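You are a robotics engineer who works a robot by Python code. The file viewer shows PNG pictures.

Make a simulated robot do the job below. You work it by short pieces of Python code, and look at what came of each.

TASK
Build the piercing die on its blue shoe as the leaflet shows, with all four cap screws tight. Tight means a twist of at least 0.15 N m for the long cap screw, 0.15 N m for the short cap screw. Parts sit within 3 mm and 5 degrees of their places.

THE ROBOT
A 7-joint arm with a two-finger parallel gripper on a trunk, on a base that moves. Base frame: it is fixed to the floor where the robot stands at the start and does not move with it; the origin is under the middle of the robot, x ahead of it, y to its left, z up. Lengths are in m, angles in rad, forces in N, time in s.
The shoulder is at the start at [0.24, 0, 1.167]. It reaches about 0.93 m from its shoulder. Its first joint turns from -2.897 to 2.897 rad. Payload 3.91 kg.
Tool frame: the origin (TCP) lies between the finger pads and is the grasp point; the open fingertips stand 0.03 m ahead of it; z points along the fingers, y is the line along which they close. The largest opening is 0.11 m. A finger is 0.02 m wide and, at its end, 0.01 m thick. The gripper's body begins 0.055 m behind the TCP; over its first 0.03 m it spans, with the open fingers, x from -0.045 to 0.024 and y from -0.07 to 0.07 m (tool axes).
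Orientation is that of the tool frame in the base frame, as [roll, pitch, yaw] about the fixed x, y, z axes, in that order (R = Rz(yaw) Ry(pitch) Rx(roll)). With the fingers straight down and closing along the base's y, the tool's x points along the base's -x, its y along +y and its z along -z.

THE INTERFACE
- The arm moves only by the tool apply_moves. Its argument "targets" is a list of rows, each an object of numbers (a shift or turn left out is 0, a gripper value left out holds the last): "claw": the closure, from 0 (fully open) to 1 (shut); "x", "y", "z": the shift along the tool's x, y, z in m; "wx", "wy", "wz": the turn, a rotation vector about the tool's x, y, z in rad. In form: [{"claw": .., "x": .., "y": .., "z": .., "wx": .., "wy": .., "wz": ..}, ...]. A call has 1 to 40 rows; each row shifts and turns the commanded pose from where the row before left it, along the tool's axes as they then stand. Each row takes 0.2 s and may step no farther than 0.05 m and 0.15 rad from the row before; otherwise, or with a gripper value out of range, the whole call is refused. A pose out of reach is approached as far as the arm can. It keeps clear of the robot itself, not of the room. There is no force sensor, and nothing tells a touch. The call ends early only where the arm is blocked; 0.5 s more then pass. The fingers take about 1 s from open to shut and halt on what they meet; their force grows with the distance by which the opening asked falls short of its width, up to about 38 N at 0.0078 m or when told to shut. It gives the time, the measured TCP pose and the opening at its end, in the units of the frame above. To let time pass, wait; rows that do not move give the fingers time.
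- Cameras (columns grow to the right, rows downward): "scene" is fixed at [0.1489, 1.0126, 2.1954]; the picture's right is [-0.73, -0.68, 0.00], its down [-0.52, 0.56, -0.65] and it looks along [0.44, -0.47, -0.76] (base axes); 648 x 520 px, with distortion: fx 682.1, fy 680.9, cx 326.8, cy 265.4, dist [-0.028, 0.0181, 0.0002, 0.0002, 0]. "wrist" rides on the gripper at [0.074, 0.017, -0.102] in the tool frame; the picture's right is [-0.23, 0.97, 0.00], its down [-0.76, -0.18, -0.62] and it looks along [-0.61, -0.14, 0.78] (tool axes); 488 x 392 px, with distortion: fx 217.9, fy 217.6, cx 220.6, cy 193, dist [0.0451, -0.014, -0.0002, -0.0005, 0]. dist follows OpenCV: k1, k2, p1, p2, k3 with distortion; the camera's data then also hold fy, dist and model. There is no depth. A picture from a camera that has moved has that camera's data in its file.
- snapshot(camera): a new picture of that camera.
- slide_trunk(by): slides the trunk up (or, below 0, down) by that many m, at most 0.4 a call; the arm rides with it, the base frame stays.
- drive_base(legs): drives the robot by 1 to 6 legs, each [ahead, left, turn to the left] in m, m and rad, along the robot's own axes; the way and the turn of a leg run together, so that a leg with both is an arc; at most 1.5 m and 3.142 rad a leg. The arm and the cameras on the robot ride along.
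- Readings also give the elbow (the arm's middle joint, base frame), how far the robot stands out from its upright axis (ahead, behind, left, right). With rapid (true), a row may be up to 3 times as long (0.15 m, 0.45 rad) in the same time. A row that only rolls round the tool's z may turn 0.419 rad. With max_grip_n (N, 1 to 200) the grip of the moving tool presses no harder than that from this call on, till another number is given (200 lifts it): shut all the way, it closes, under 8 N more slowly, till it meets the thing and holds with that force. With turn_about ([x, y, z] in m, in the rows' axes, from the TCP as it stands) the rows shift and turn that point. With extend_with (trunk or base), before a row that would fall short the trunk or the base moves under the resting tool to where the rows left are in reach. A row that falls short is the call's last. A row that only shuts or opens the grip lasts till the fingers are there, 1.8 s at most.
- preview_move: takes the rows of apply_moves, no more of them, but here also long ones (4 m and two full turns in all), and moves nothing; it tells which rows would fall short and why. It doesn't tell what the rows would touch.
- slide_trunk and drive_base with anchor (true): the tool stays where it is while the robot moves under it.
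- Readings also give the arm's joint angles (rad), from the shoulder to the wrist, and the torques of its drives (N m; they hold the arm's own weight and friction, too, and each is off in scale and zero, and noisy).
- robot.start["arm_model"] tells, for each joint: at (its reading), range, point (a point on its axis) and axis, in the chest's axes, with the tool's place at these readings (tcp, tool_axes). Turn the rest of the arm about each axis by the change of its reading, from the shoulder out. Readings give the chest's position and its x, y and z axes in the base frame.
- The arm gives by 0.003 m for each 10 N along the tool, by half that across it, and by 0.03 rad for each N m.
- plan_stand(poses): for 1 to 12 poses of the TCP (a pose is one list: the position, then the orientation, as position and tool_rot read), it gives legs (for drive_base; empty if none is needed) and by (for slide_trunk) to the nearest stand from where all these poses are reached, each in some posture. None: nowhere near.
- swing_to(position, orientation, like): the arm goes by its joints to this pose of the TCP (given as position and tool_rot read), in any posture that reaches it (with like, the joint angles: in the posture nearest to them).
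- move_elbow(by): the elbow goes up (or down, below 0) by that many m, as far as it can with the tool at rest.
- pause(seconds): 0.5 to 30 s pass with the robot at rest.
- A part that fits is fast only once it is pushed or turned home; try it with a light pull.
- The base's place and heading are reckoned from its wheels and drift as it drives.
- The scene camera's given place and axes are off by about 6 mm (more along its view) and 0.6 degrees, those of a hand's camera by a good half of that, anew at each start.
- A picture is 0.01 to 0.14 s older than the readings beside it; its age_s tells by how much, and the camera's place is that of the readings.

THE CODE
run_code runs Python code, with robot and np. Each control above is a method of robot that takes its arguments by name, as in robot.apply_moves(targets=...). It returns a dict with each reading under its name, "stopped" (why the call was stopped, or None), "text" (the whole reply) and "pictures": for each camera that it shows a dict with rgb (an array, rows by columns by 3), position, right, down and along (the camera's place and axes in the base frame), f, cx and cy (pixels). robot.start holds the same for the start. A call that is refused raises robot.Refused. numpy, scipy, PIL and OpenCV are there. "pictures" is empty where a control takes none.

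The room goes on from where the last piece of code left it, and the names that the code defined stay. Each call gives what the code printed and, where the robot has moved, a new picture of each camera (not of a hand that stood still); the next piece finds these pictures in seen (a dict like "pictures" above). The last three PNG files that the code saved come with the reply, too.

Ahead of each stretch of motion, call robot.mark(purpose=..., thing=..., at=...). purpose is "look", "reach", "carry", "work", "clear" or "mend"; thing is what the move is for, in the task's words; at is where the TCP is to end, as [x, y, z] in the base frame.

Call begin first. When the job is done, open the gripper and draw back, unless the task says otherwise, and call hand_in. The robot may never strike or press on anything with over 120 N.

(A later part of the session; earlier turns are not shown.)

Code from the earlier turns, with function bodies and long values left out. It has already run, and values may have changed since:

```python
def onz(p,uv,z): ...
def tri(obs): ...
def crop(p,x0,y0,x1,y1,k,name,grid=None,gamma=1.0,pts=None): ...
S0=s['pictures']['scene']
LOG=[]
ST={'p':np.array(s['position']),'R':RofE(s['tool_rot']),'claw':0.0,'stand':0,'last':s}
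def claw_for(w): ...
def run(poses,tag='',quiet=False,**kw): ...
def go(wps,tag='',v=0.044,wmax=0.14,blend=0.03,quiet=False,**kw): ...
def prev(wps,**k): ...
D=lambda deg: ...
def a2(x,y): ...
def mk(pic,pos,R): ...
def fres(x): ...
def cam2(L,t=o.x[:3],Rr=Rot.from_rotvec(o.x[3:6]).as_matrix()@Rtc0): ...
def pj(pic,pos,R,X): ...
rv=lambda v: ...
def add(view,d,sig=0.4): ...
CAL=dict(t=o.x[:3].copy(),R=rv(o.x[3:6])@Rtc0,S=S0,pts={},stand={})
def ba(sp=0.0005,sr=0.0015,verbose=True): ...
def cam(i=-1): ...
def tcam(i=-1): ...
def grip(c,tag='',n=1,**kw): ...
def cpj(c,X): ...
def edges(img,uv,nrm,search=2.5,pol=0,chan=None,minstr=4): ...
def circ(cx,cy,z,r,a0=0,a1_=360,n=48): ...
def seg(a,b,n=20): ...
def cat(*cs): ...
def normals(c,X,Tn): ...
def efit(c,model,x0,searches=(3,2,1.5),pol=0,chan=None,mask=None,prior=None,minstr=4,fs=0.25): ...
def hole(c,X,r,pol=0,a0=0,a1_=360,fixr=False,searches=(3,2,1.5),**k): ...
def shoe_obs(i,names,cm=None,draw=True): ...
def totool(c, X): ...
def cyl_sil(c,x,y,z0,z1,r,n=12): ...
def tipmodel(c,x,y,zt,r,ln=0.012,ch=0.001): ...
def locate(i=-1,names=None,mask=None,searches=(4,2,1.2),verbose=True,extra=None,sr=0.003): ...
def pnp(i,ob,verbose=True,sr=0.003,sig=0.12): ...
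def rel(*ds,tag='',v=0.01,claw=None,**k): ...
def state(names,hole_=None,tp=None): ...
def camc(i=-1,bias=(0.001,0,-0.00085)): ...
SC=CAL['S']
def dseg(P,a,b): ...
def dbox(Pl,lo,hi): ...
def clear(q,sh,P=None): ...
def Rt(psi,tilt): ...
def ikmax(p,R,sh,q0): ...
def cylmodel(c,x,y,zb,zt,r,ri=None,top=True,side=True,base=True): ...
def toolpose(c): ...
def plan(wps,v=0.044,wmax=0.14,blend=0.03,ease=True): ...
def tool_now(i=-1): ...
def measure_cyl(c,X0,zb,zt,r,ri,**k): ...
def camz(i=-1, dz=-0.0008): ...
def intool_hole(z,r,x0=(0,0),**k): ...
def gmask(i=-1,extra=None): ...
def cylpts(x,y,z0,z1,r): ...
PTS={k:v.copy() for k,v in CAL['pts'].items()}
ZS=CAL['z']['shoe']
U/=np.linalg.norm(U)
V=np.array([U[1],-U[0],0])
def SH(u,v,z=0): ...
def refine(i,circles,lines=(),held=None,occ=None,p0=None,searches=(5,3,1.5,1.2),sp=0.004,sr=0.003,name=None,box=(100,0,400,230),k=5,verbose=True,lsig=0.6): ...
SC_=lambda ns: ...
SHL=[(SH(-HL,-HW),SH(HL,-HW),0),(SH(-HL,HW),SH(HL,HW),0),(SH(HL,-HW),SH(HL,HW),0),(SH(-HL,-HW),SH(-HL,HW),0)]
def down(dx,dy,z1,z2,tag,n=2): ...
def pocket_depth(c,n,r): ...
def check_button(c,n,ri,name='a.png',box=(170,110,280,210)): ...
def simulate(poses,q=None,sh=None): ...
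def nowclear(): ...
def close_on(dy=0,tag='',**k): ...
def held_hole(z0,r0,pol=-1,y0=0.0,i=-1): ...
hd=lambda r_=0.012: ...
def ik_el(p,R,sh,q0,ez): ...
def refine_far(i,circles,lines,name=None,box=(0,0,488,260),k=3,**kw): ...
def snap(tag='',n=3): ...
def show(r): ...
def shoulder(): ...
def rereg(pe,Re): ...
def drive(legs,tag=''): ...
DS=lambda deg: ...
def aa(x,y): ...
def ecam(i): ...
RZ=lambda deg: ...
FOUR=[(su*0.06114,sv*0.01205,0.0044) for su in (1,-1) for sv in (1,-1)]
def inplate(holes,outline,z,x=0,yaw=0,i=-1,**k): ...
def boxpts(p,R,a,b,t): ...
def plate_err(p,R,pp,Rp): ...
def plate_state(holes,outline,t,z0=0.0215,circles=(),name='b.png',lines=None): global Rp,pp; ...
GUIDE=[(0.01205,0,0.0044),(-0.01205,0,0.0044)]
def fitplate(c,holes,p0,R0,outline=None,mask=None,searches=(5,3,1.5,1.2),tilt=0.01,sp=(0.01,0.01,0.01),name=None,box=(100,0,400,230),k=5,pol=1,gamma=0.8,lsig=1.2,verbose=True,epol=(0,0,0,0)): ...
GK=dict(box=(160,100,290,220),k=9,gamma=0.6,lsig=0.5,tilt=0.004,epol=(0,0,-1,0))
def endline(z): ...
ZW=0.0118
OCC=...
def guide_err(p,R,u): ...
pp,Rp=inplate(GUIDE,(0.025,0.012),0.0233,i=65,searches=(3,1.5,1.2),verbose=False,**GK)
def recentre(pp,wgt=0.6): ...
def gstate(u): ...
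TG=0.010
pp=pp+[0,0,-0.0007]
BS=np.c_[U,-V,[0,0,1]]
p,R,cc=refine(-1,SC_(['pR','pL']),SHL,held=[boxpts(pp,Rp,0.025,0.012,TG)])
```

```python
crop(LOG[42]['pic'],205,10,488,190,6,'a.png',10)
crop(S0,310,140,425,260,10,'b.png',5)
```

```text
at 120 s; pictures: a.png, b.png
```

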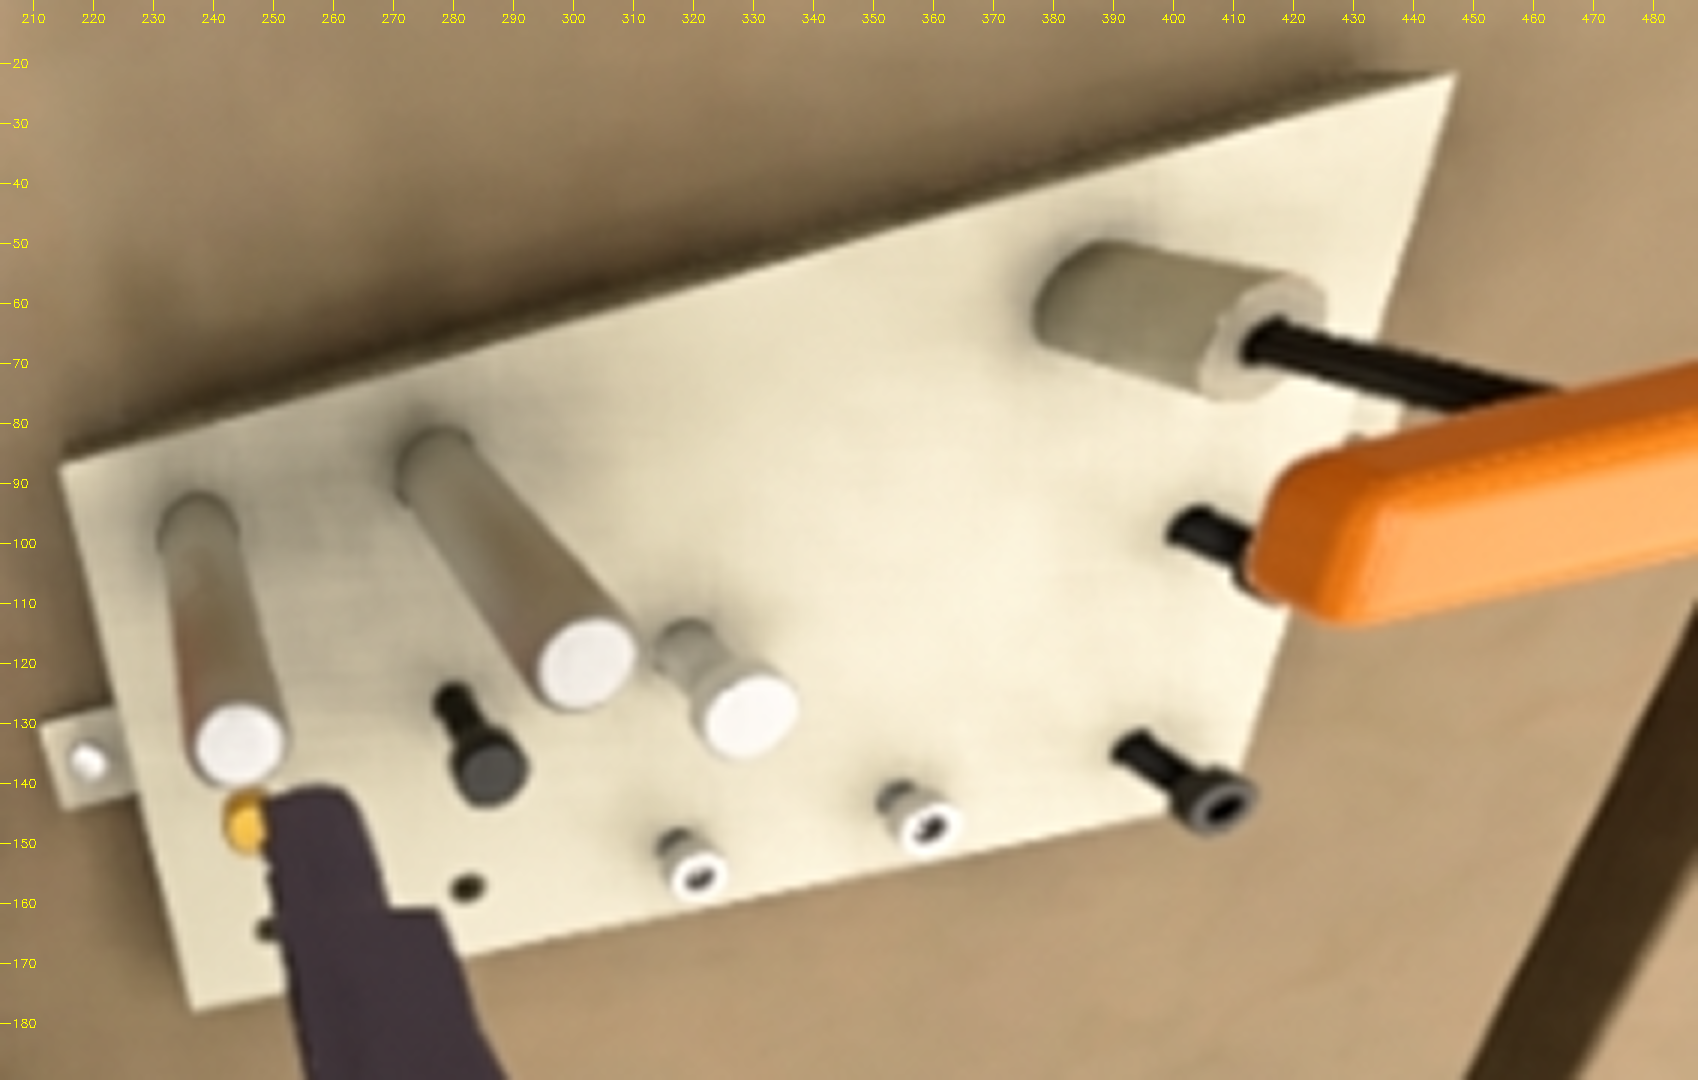

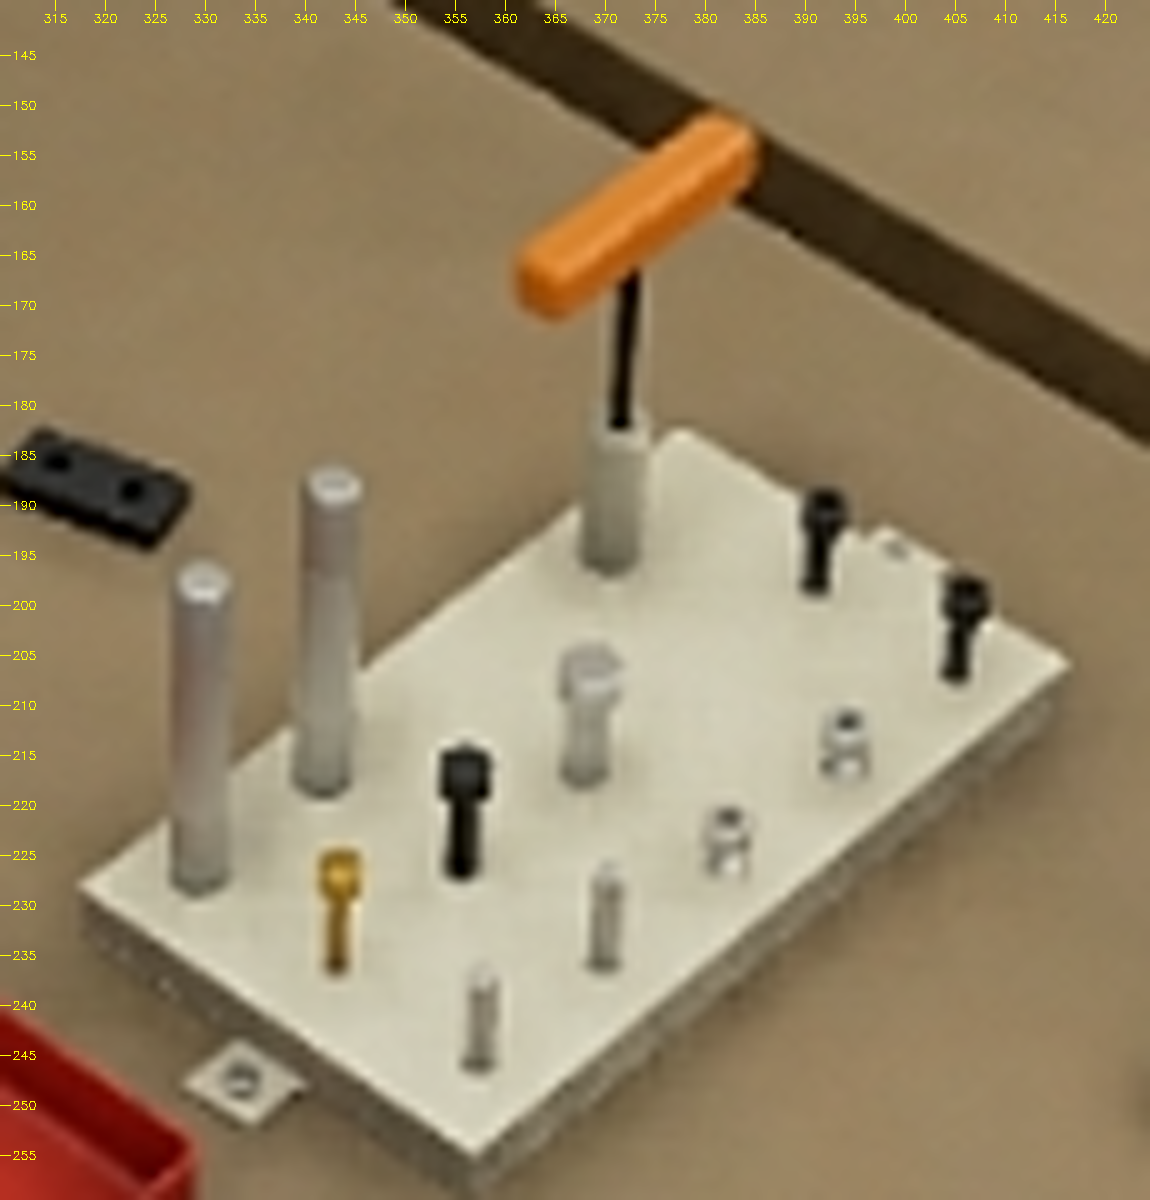

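```python
_,_,c42=pnp(42,[(PTS['rc1'],(236.6,178.3),'rc1'),(PTS['rc3'],(214.3,86.7),'rc3'),(PTS['d2b'],(282.4,157.5),'d2b')],sig=0.4)
RK={}
ZR=CAL['z']['rack']
for n,a,b,base in [('pil1',(329.8,197.9),(244.4,133.6),(237.6,98.6)),('pil2',(342.9,188.1),(302.2,120),(277.2,87.4)),('pK',(356,215.6),(286.2,138),(280,126.6)),('pS',(368.5,206),(329.6,128.7),(318.8,118.3)),
   ('ss1',(382.4,221.1),(321,155.6),(317.5,151)),('ss2',(394.3,211.5),(359.3,147.3),(354.2,142.8)),('ls1',(406,198.5),(408.3,143.5),(393.4,134.3)),('holder',(371.5,182),(414.5,65.5),(387.5,60)),('handle',(363.8,165.5),(431,104),None)]:
    X,e_=tri([(SC,a),(c42,b)]);RK[n]=X;print(n,X,np.round(e_,1).ravel(),'base',None if base is None else onz(c42,base,ZR))
print('ls2',onz(c42,(403.3,97.3),ZR),onz(SC,(391.8,189.8),RK['ls1'][2]),'gold',onz(SC,(343.4,226),RK['pK'][2]),'rc4',onz(c42,(447.3,21.3),ZR))
print('handle ends',onz(SC,[(363.5,165.5),(382.5,152.7)],RK['handle'][2]))
```

```text
pnp ['rc1', 'rc3', 'd2b'] d(mm,mrad) [-0.29  0.66 -0.11 -0.09 -0.52  2.61] rms px 0.32
pil1 [1.0121 0.0782 0.9769] [ 0. -0. -0. -0.] base [1.0123 0.0782 0.8689]
pil2 [1.0125 0.028  0.9771] [-0.   0.   0.1  0. ] base [1.0136 0.0283 0.8689]
pK [0.9639 0.028  0.9089] [-0.2  0.1  0.4  0.1] base [0.9626 0.028  0.8689]
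pS [ 0.9637 -0.0224  0.9089] [-0.1  0.1  0.3  0.1] base [ 0.9618 -0.023   0.8689]
ss1 [ 0.9134 -0.023   0.8859] [-0.1  0.1  0.4  0.1] base [ 0.9118 -0.0234  0.8689]
ss2 [ 0.9139 -0.0733  0.8852] [-0.2  0.2  0.6  0.1] base [ 0.913  -0.0733  0.8689]
ls1 [ 0.9147 -0.1233  0.8996] [ 0.  -0.  -0.1 -0. ] base [ 0.9138 -0.1234  0.8689]
holder [ 1.0144 -0.0925  0.9172] [-0.1  0.1  0.3  0. ] base [ 1.0121 -0.0949  0.8689]
handle [ 1.0133 -0.0526  1.0022] [-0.2  0.3  2.   0.1] base None
ls2 [ 0.9638 -0.1231  0.8689] [ 0.965  -0.123   0.8996] gold [0.9621 0.0787 0.9089] rc4 [ 1.0348 -0.1466  0.8689]
handle ends [[ 1.0143 -0.0534  1.0022]
 [ 1.0118 -0.1277  1.0022]]
at 120 s; pictures: none, as the robot has not moved
```

```python
robot.mark(purpose='reach',thing='second black guide strip',at=[1.151,-0.0255,0.883])
p0=ST['p'].copy()
wps=[(p0+[0.01,-0.005,0.075],None,None),((0.97,0.14,1.05),D(185),claw_for(0.045)),((1.15,-0.02,1.05),D(195),None),((1.1507,-0.0255,0.945),D(195),None)]
simulate(plan(wps));prev(wps)
r=go(wps,'g1 hover')
c=cam();pw,Rw=fitplate(c,GUIDE,np.array([1.1507,-0.0255,0.859]),RZ(195),(0.025,0.012),gmask(),name='a.png',searches=(8,5,3,1.5,1.2),**{**GK,'box':(160,70,290,190),'sp':(0.01,0.01,0.002)})
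yw2=np.degrees(np.arctan2(Rw[1,0],Rw[0,0]));print(yw2)
```

```text
sim q [-0.19  1.66  1.8   0.97 -1.78 -1.43 -1.02] elbow [0.866 0.194 1.194] min clear [0.264 0.259 0.246 0.226 0.153 0.21 ] err 0.0
15 every row is in reach
t 123.3 pos [ 1.1481 -0.0255  0.9461] err [-2.6  0.   1.1] rot [-0.7  0.9  1.4] w 0.0451 stop None view 73
   q [-0.192, 1.656, 1.799, 0.97, -1.772, -1.433, -1.016] tq [-0.89, 15.19, -4.46, -2.38, 0.19, -0.11, 0.19] elbow z 1.1915
plate p [ 1.1456 -0.0235  0.8592] drot(mrad) [-0.3 -0.6  3.8] sd [0.3  0.04 0.77 3.98 3.98 2.88] inl 183 / 184 dia [8.58 8.4 ] outline [0.03 0.07]
-164.77965877333293
at 123 s; pictures: scene, wrist, a.png
```

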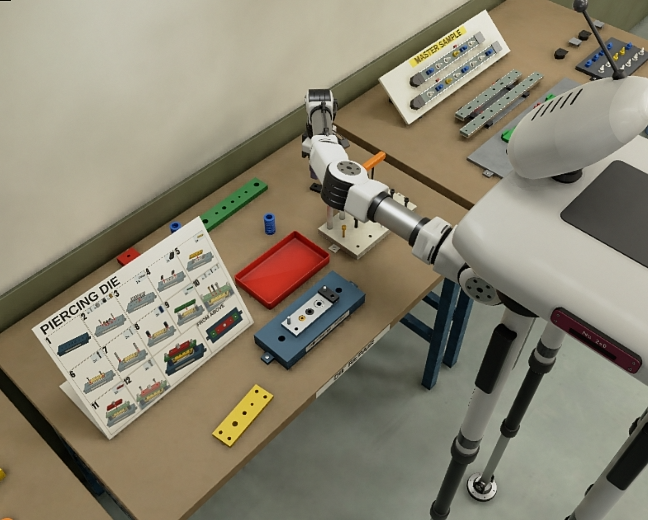

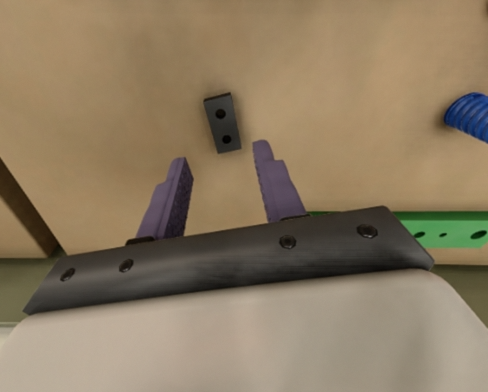

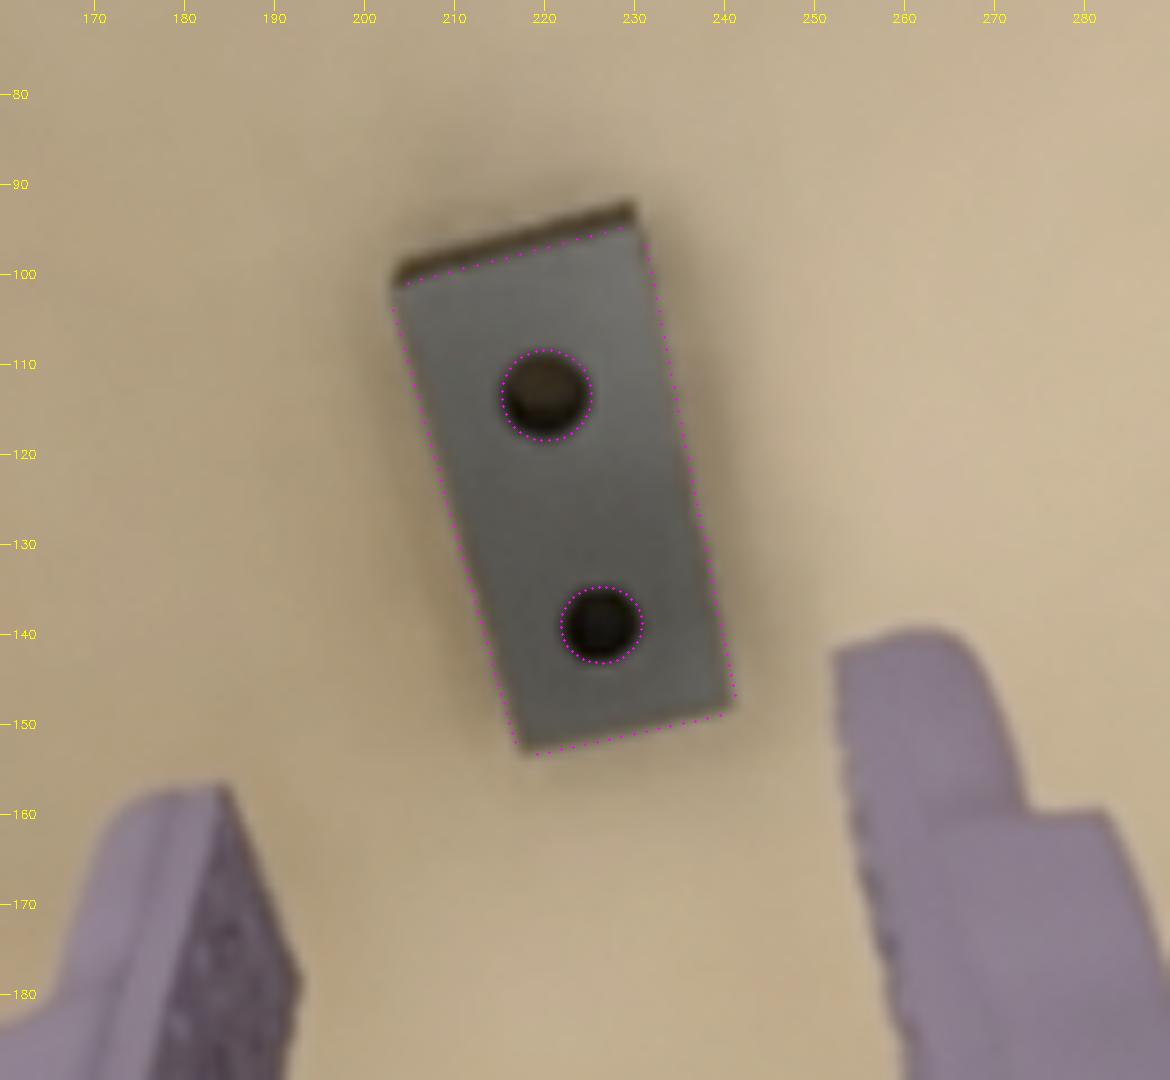

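```python
err=LOG[-1]['p']-ST['p']
pg=np.array([pw[0]+0.0005,pw[1],0.8828])-err*[1,1,0.9]
r=go([(pg+[0,0,0.025],D(yw2-0.1),None),(pg,None,None)],'g1 pre',v=0.025)
pp,Rp=inplate(GUIDE,(0.025,0.012),0.0235,searches=(6,3,1.5,1.2),**GK)
assert ST['inl']>0.7 and abs(pp[1])<0.004 and abs(pp[0])<0.005 and 0.0205<pp[2]<0.0265
d=ST['R']@np.array([0,pp[1],pp[2]-0.0225])
r=run([(ST['p']+d,ST['R'],1.0),(ST['p']+d,ST['R'],None)],'g1 grip')
assert 0.02<r['gripper_width']<0.026
pp,Rp=inplate(GUIDE,(0.025,0.012),0.0233,name='a.png',searches=(4,3,1.5,1.2),**GK)
def alongray(pp,dz): o_=CAL['t'];d=pp-o_;return o_+d*(1+dz/d[2])
print(recentre(pp,1.0));pp=alongray(pp,0.0018);pp[1]=0;print(pp)
robot.mark(purpose='carry',thing='second black guide strip',at=[0.840,0.388,0.93])
p0=ST['p'].copy()
pc=SH(0.06114,0,0.035+TG+0.005)-DS(180)@pp
wps=[(p0+[0,0.005,0.165],None,None),((0.95,0.2,1.05),DS(180),None),(pc+[0,0,0.035],None,None),(pc,None,None)]
r=go(wps,'g1 hover2')
OCC.append(lambda:boxpts(SH(-0.06114,0,0.022),BS,0.012,0.025,0.010))
p,R,c=refine(-1,SC_(['pR','pL']),SHL,held=[boxpts(pp,Rp,0.025,0.012,TG)],name='b.png',box=(0,0,400,230),k=4)
e,w=guide_err(p,R,0.06114)
```

```text
t 124.4 pos [ 1.1488 -0.022   0.8829] err [0.1 1.6 1.1] rot [0.  2.1 5.3] w 0.0451 stop None view 74
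   q [-0.176, 1.569, 1.84, 0.932, -1.733, -1.356, -1.009] tq [0.04, 14.78, -4.16, -2.01, 0.16, -0.09, 0.24] elbow z 1.1606
plate p [0.0026 0.0007 0.0232] drot(mrad) [ 0.6 -1.1 -4.1] sd [0.3  0.08 0.53 3.95 4.07 2.54] inl 151 / 184 dia [8.62 8.66] outline [-0.07 -0.05]
t 125.6 pos [ 1.1504 -0.0229  0.8821] err [1.9 0.  1. ] rot [0.  2.1 5.3] w 0.0229 stop None view 75
   q [-0.18, 1.567, 1.84, 0.939, -1.73, -1.354, -1.012] tq [0.15, 14.97, -4.29, -2.06, 0.04, -0.19, 0.24] elbow z 1.16
plate p [0.0032 0.0001 0.0214] drot(mrad) [ 0.7 -1.2 -1.5] sd [0.31 0.09 0.54 3.99 4.13 2.78] inl 118 / 123 dia [8.5  8.74] outline [-0.21 -0.34]
[ 0.0026 -0.      0.0224]
[0.0021 0.     0.0232]
t 129.7 pos [0.8402 0.3863 0.9587] err [-1.5 -1.9  1.9] rot [-1.6  3.   5.7] w 0.0229 stop None view 76
   q [-1.662, 1.749, 1.686, 2.147, -1.665, -1.381, -0.48] tq [0.18, 8.76, -5.41, -1.65, 0.2, -0.14, 0.21] elbow z 1.23
refine: est-cmd [-1.58 -0.81  1.37] rot-cmd [-5.6  4.2  7.2] sd [0.23 0.21 0.29 1.9  2.79 0.95] inl 210 / 240 dr [-0.33 -0.09]
guide top - place [-1.68 -0.95 51.38] rot [-6.3  5.4  5.6]
at 130 s; pictures: scene, wrist, a.png, b.png
```

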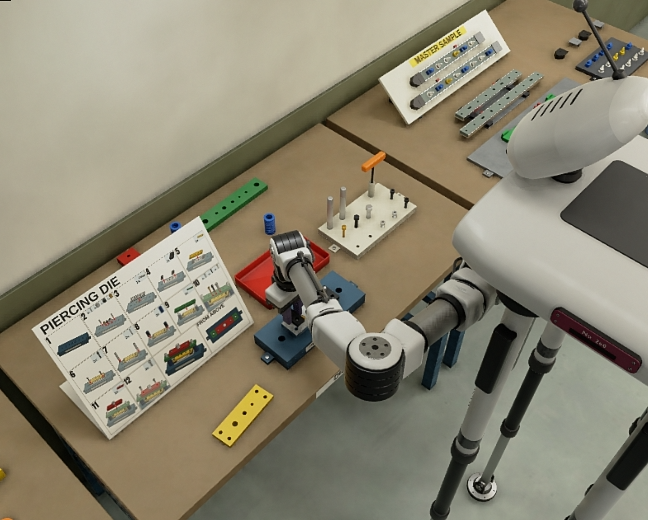

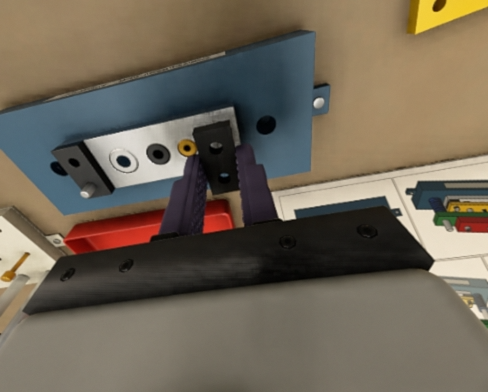

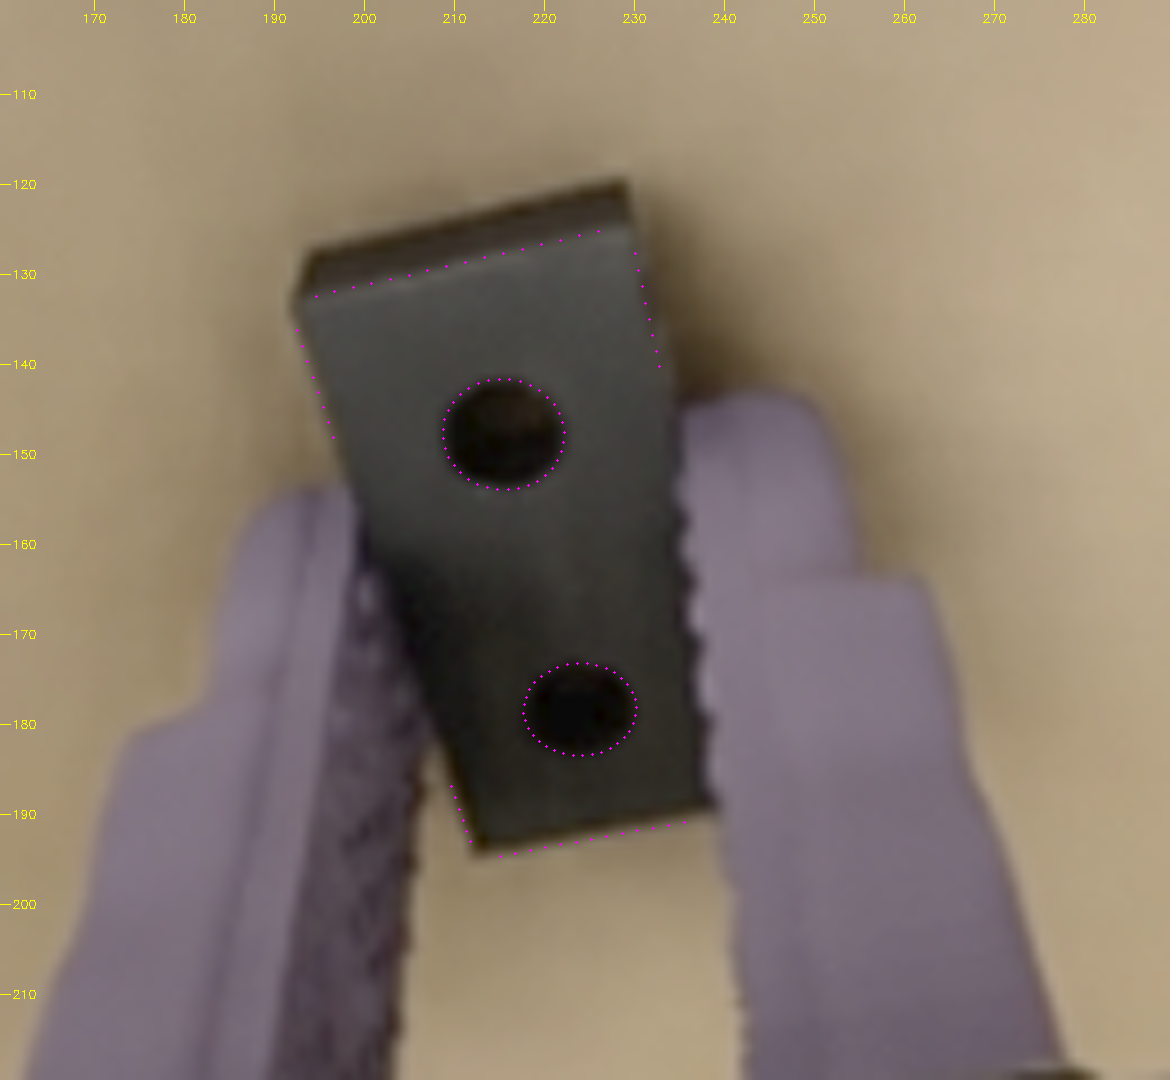

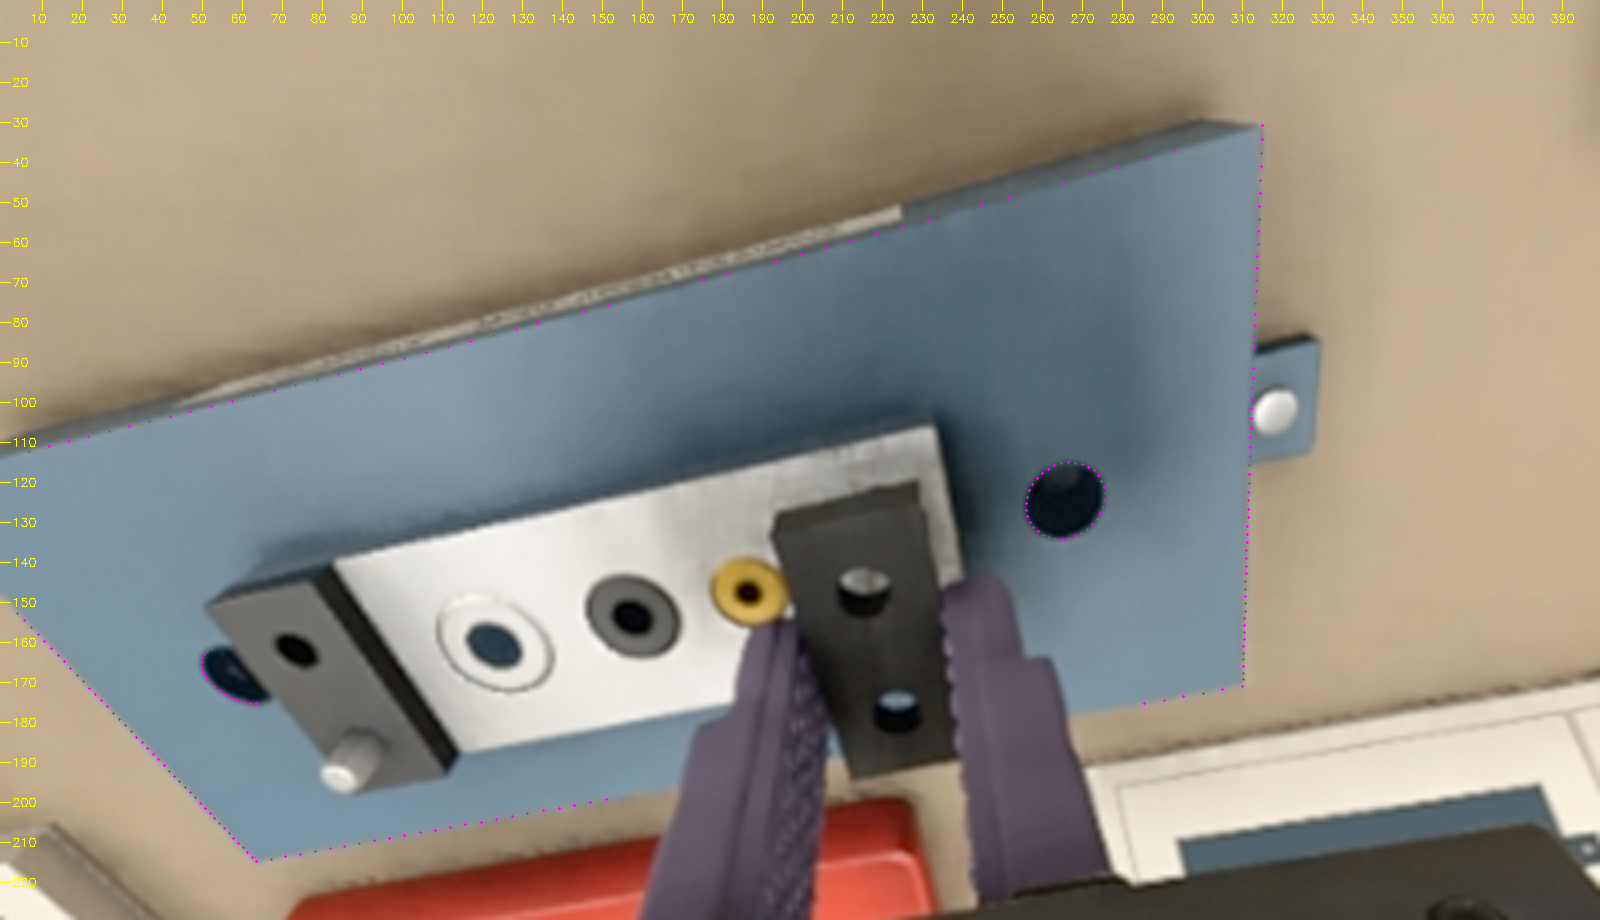

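```python
c72,c76=ecam(72),ecam(76)
h1=hole(c72,SH(-0.06114,-0.01205,0.022),0.0044,pol=1)[0];h2=hole(c76,onz(c76,(73.6,162),ZS+0.021),0.0044,pol=1)[0]
X,e_=tri([(c72,cpj(c72,h1)[0]),(c76,cpj(c76,h2)[0])]);print('guide hole',(X-SH(-0.06114,-0.01205))*1e3,e_)
h1=hole(c72,onz(c72,(225.8,194),ZS+0.035),0.003,pol=-1)[0];h2=hole(c76,onz(c76,(84,193.5),ZS+0.035),0.003,pol=-1)[0]
X,e_=tri([(c72,cpj(c72,h1)[0]),(c76,cpj(c76,h2)[0])]);print('dR top',(X-PTS['dR'])*1e3,e_)
h2=hole(c72,onz(c72,(433.5,157),ZS+0.035),0.003,pol=-1)[0];print('dL top',(h2-PTS['dL'])*1e3)
```

```text
guide hole [ 0.2252 -0.3512 21.5283] [array([-0.0008, -0.0111]), array([0.0017, 0.0088])]
dR top [ 0.2598 -0.0754 34.4507] [array([-0.0009, -0.1814]), array([-0.    ,  0.1455])]
dL top [ 0.3092  0.4682 35.    ]
at 130 s; pictures: none, as the robot has not moved
```

```python
robot.mark(purpose='work',thing='second black guide strip',at=[0.840,0.388,0.93])
pp=alongray(pp,0.0004);pp[1]=0;e,w=guide_err(p,R,0.06114)
p0=ST['p'].copy();Rn=rv([0,0,-w[2]])@ST['R'];dd=np.array([0.1-e[0],0.4-e[1],46.8-e[2]])*1e-3
r=run([(p0+dd,Rn,None)],'g1 hover3')
e,w=gstate(0.06114)
r=down(0.1-e[0],0.4-e[1],1,e[2]-40.5,'g1 in',n=2)
e,w=gstate(0.06114)
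```

```text
guide top - place [-1.45 -0.95 50.98] rot [-6.3  5.4  5.6]
t 130.3 pos [0.8414 0.389  0.9552] err [-1.9 -0.6  2.6] rot [-3.6  4.   3.2] w 0.0229 stop None view 77
   q [-1.656, 1.74, 1.695, 2.138, -1.655, -1.377, -0.468] tq [-0.44, 9.25, -5.28, -0.84, 0.17, -0.15, 0.21] elbow z 1.2275
refine: est-cmd [-1.45 -0.47  0.89] rot-cmd [-5.3  5.   4. ] sd [0.21 0.17 0.26 1.63 2.71 0.88] inl 209 / 236 dr [-0.38 -0.11]
guide top - place [ 0.22  0.76 46.32] rot [-6.   6.1 -3.2]
t 131.1 pos [0.8417 0.3904 0.9477] err [-1.5  1.2  0.9] rot [-3.6  4.   3.2] w 0.0229 stop None view 78
   q [-1.653, 1.731, 1.709, 2.136, -1.641, -1.372, -0.469] tq [-0.83, 8.66, -5.44, -0.96, 0.19, -0.12, 0.26] elbow z 1.2256
refine: est-cmd [-0.06  0.19  1.17] rot-cmd [-5.4  4.9  4.3] sd [0.19 0.15 0.25 1.56 2.71 0.9 ] inl 205 / 228 dr [-0.28 -0.07]
guide top - place [ 1.49  1.06 40.78] rot [-6.1  6.1 -2.9]
at 131 s; pictures: scene, wrist, a.png
```

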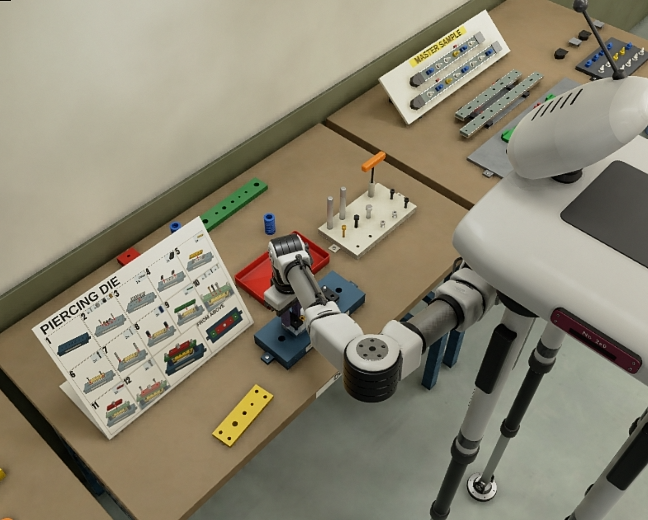

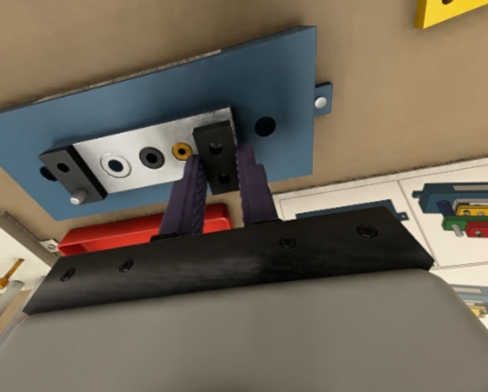

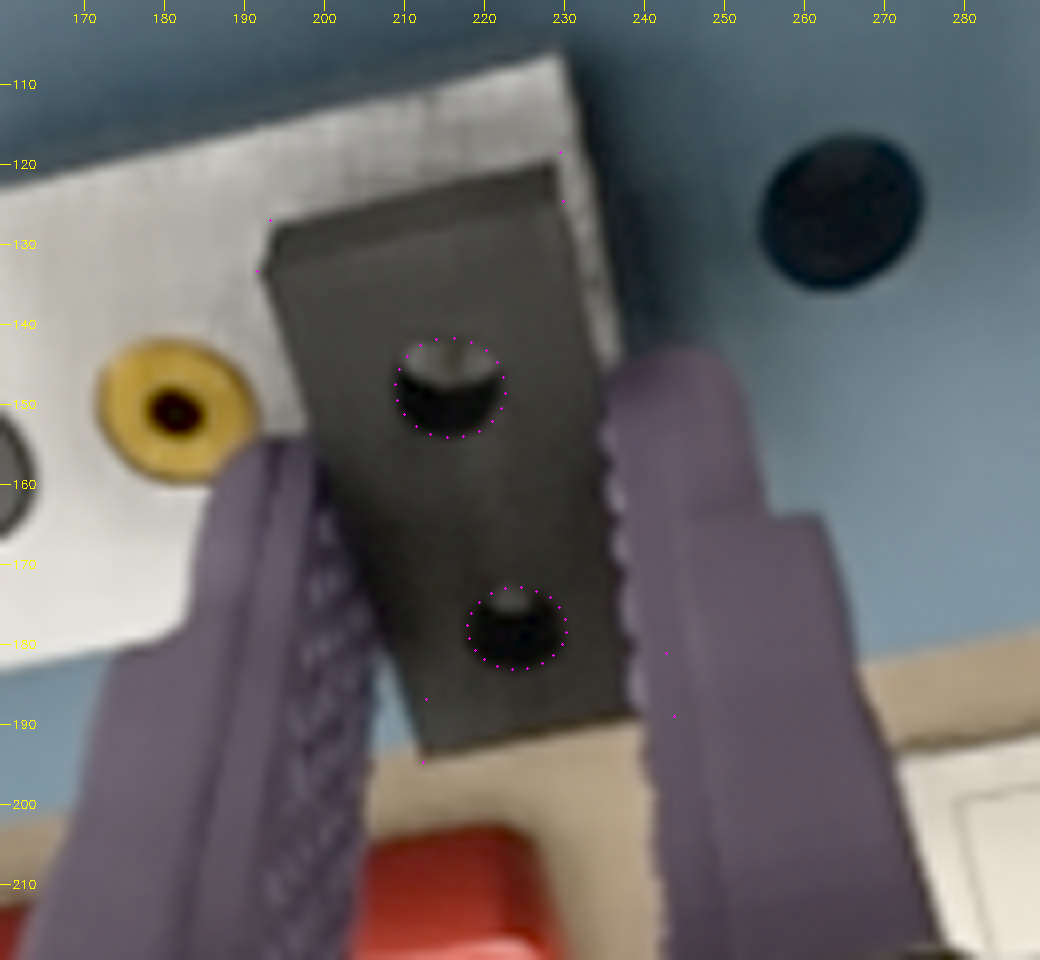

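```python
Rn=rv([0,0,0.003])@ST['R'];p0=ST['p'].copy()
r=run([(p0+np.array([-1.3,-0.9,-z_])*1e-3,Rn,None) for z_ in (5,14,20.5)],'g1 in2')
e,w=gstate(0.06114)
assert e[2]<24
robot.mark(purpose='clear',thing='second black guide strip',at=[0.840,0.388,0.99])
r=run([(ST['p']+[0,0,0.001],ST['R'],claw_for(0.040)),(ST['p']+[0,0,0.001],ST['R'],None)],'g1 rel')
p,R,cc=refine(-1,SC_(['pL']),SHL,held=[boxpts(pp,Rp,0.025,0.012,TG)])
pw,Rw=fitplate(cc,GUIDE[:1],SH(0.06114,0,0.0216),np.c_[-V,-U,[0,0,1]],(0.025,0.012),gmask(),searches=(3,1.5,1.2),name='b.png',**{**GK,'sp':(0.01,0.01,0.0001)});print((pw-SH(0.06114,0))*1e3)
```

```text
t 132.0 pos [0.8414 0.3891 0.9295] err [-0.5  0.8  3.2] rot [-3.6  2.   2.4] w 0.0229 stop None view 79
   q [-1.646, 1.719, 1.752, 2.136, -1.604, -1.339, -0.478] tq [0.19, 8.37, -4.4, -0.69, 0.01, -0.24, 0.18] elbow z 1.2165
refine: est-cmd [-0.41  0.35  2.88] rot-cmd [-3.6  3.5  2.8] sd [0.14 0.11 0.21 1.31 2.85 0.93] inl 200 / 215 dr [-0.39 -0.1 ]
guide top - place [-0.13  0.36 21.98] rot [-4.3  4.7 -1.4]
t 133.0 pos [0.8414 0.389  0.9294] err [-0.5  0.7  2.1] rot [-3.6  2.   2.4] w 0.0404 stop None view 80
   q [-1.646, 1.719, 1.752, 2.136, -1.604, -1.34, -0.48] tq [-0.42, 8.78, -5.51, -1.23, 0.07, -0.15, 0.23] elbow z 1.2165
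refine: est-cmd [-0.55  0.28  0.53] rot-cmd [-3.3  3.1  2.5] sd [0.14 0.18 0.27 1.65 2.83 1.13] inl 176 / 189 dr [-0.01]
plate p [0.839  0.3886 0.9052] drot(mrad) [-0.4  0.   1. ] sd [0.07 0.04 0.1  3.94 3.67 3.04] inl 132 / 148 dia [8.82] outline [-0.15 -0.06]
[-0.631   0.4194 21.598 ]
at 133 s; pictures: scene, wrist, a.png, b.png
```

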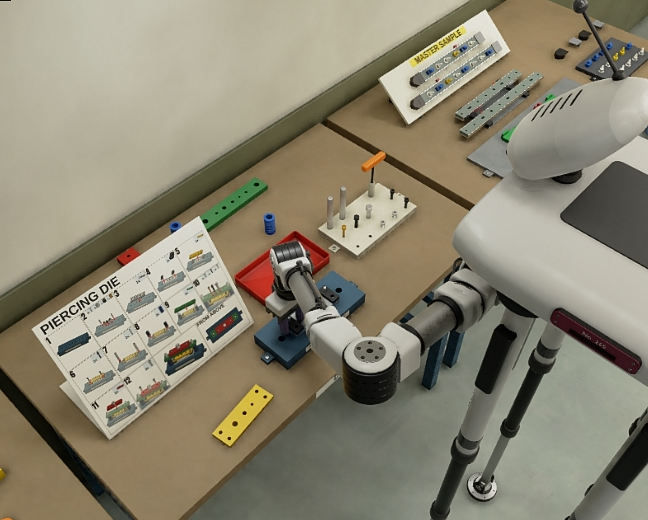

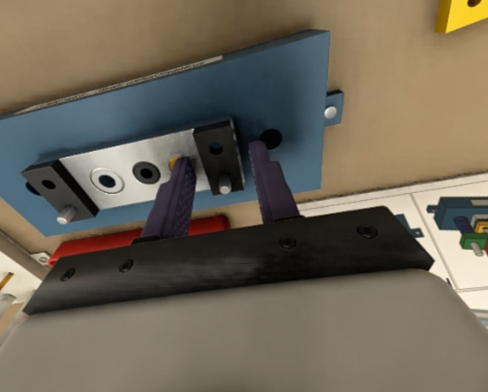

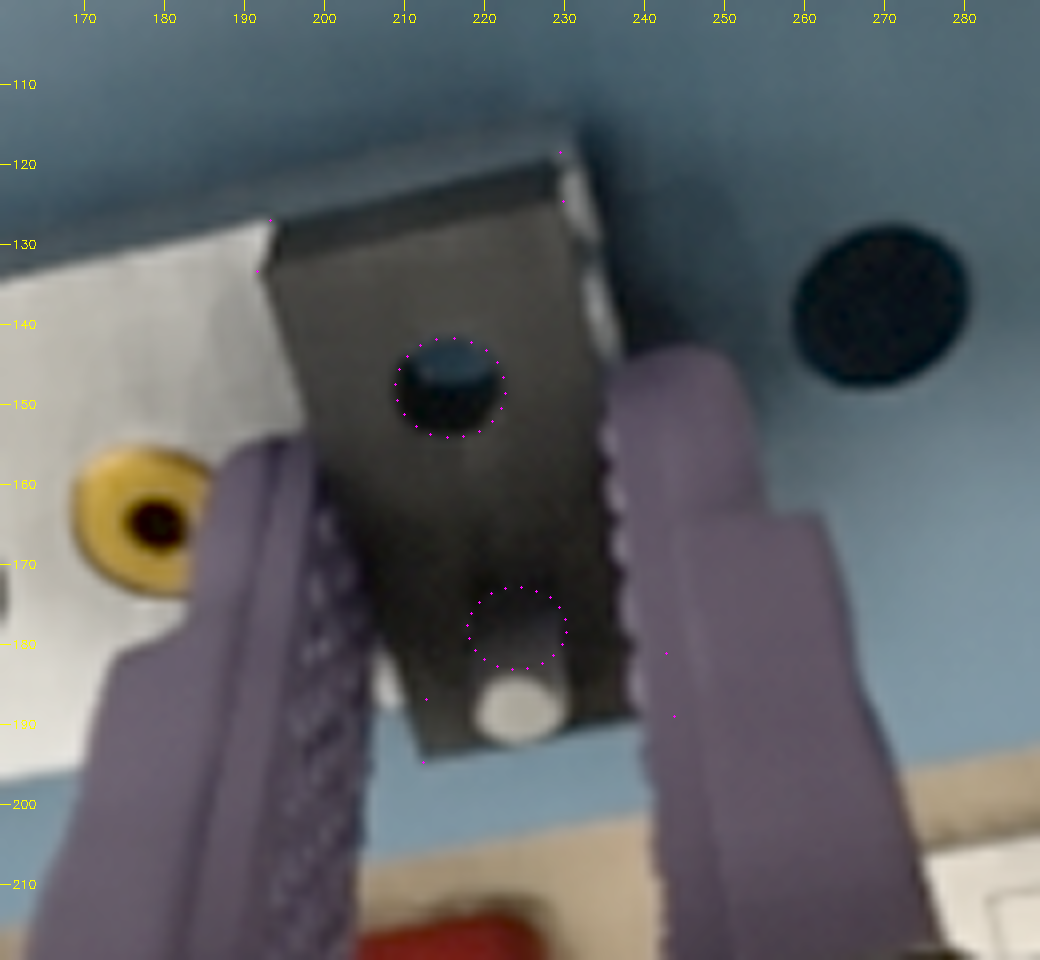

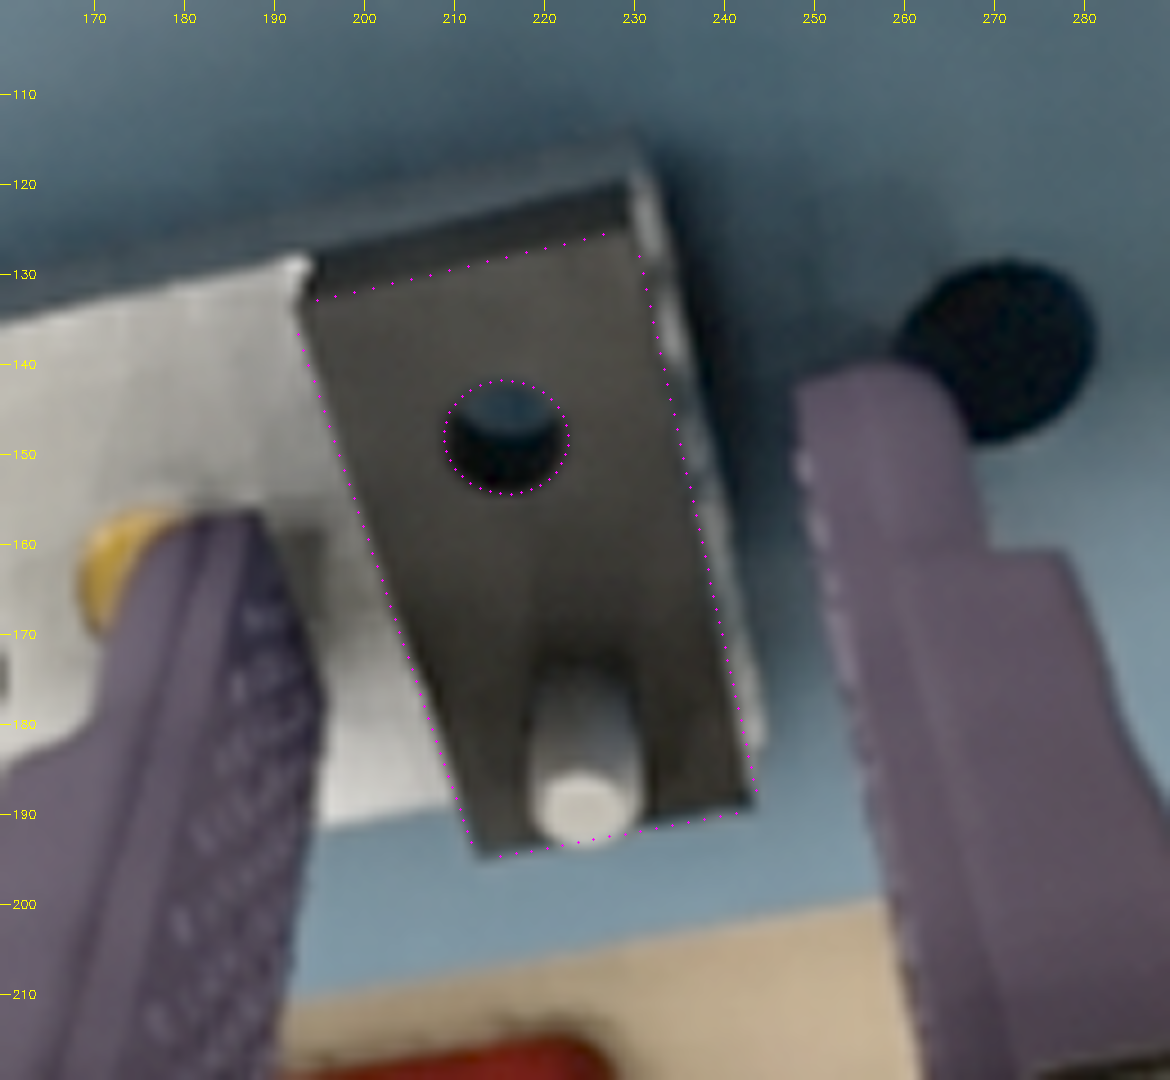

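```python
for n,uv in (('dL',(223.7,189)),('dR',(63,217))):
    h=hole(cc,onz(cc,uv,ZS+0.0347),0.003,pol=-1)[0];print(n,(h-PTS[n])*1e3)
OCC.append(lambda:boxpts(SH(0.06114,0,0.022),BS,0.012,0.025,0.010))
robot.mark(purpose='reach',thing='yellow stripper plate',at=[0.770,0.6105,0.881])
p0=ST['p'].copy();yw=98.26
wps=[(p0+[0,0,0.05],None,None),((0.80,0.50,0.99),D(230),claw_for(0.075)),((0.7704,0.6105,0.96),D(yw+180),None)]
simulate(plan(wps,wmax=0.149))
r=go(wps,'ye hover',wmax=0.149)
YELLOW=FOUR+[(-0.02807,0,0.0064),(0.004,0,0.0049),(0.03003,0,0.0034)]
c=cam();pw,Rw=fitplate(c,YELLOW,np.array([0.7704,0.6105,0.859]),RZ(yw+180),(0.074,0.025),gmask(),name='a.png',searches=(8,5,3,1.5,1.2));yw2=np.degrees(np.arctan2(Rw[1,0],Rw[0,0]));print(yw2)
```

```text
dL [-0.6284  0.3732 34.7   ]
dR [-1.4074  4.2658 34.7   ]
sim q [-1.88  1.79  1.78  1.72 -1.77 -1.34 -1.51] elbow [0.432 0.506 1.241] min clear [0.521 0.489 0.2   0.18  0.124 0.178] err 0.0
t 136.3 pos [0.7699 0.6094 0.9604] err [-0.5 -1.1  0.4] rot [-6.5  2.7  6.3] w 0.0749 stop None view 81
   q [-1.878, 1.789, 1.775, 1.721, -1.766, -1.344, -1.518] tq [-0.97, 11.43, -5.94, -2.27, 0.23, -0.12, 0.17] elbow z 1.2386
plate p [0.7709 0.61   0.8588] drot(mrad) [ 2.3  2.8 -4. ] sd [0.03 0.05 0.2  6.13 2.71 0.58] inl 364 / 364 dia [ 8.15  8.16  7.87  7.91 12.08  9.24  6.33] outline [0.28 0.2 ]
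-81.96871631505184
at 136 s; pictures: scene, wrist, a.png
```

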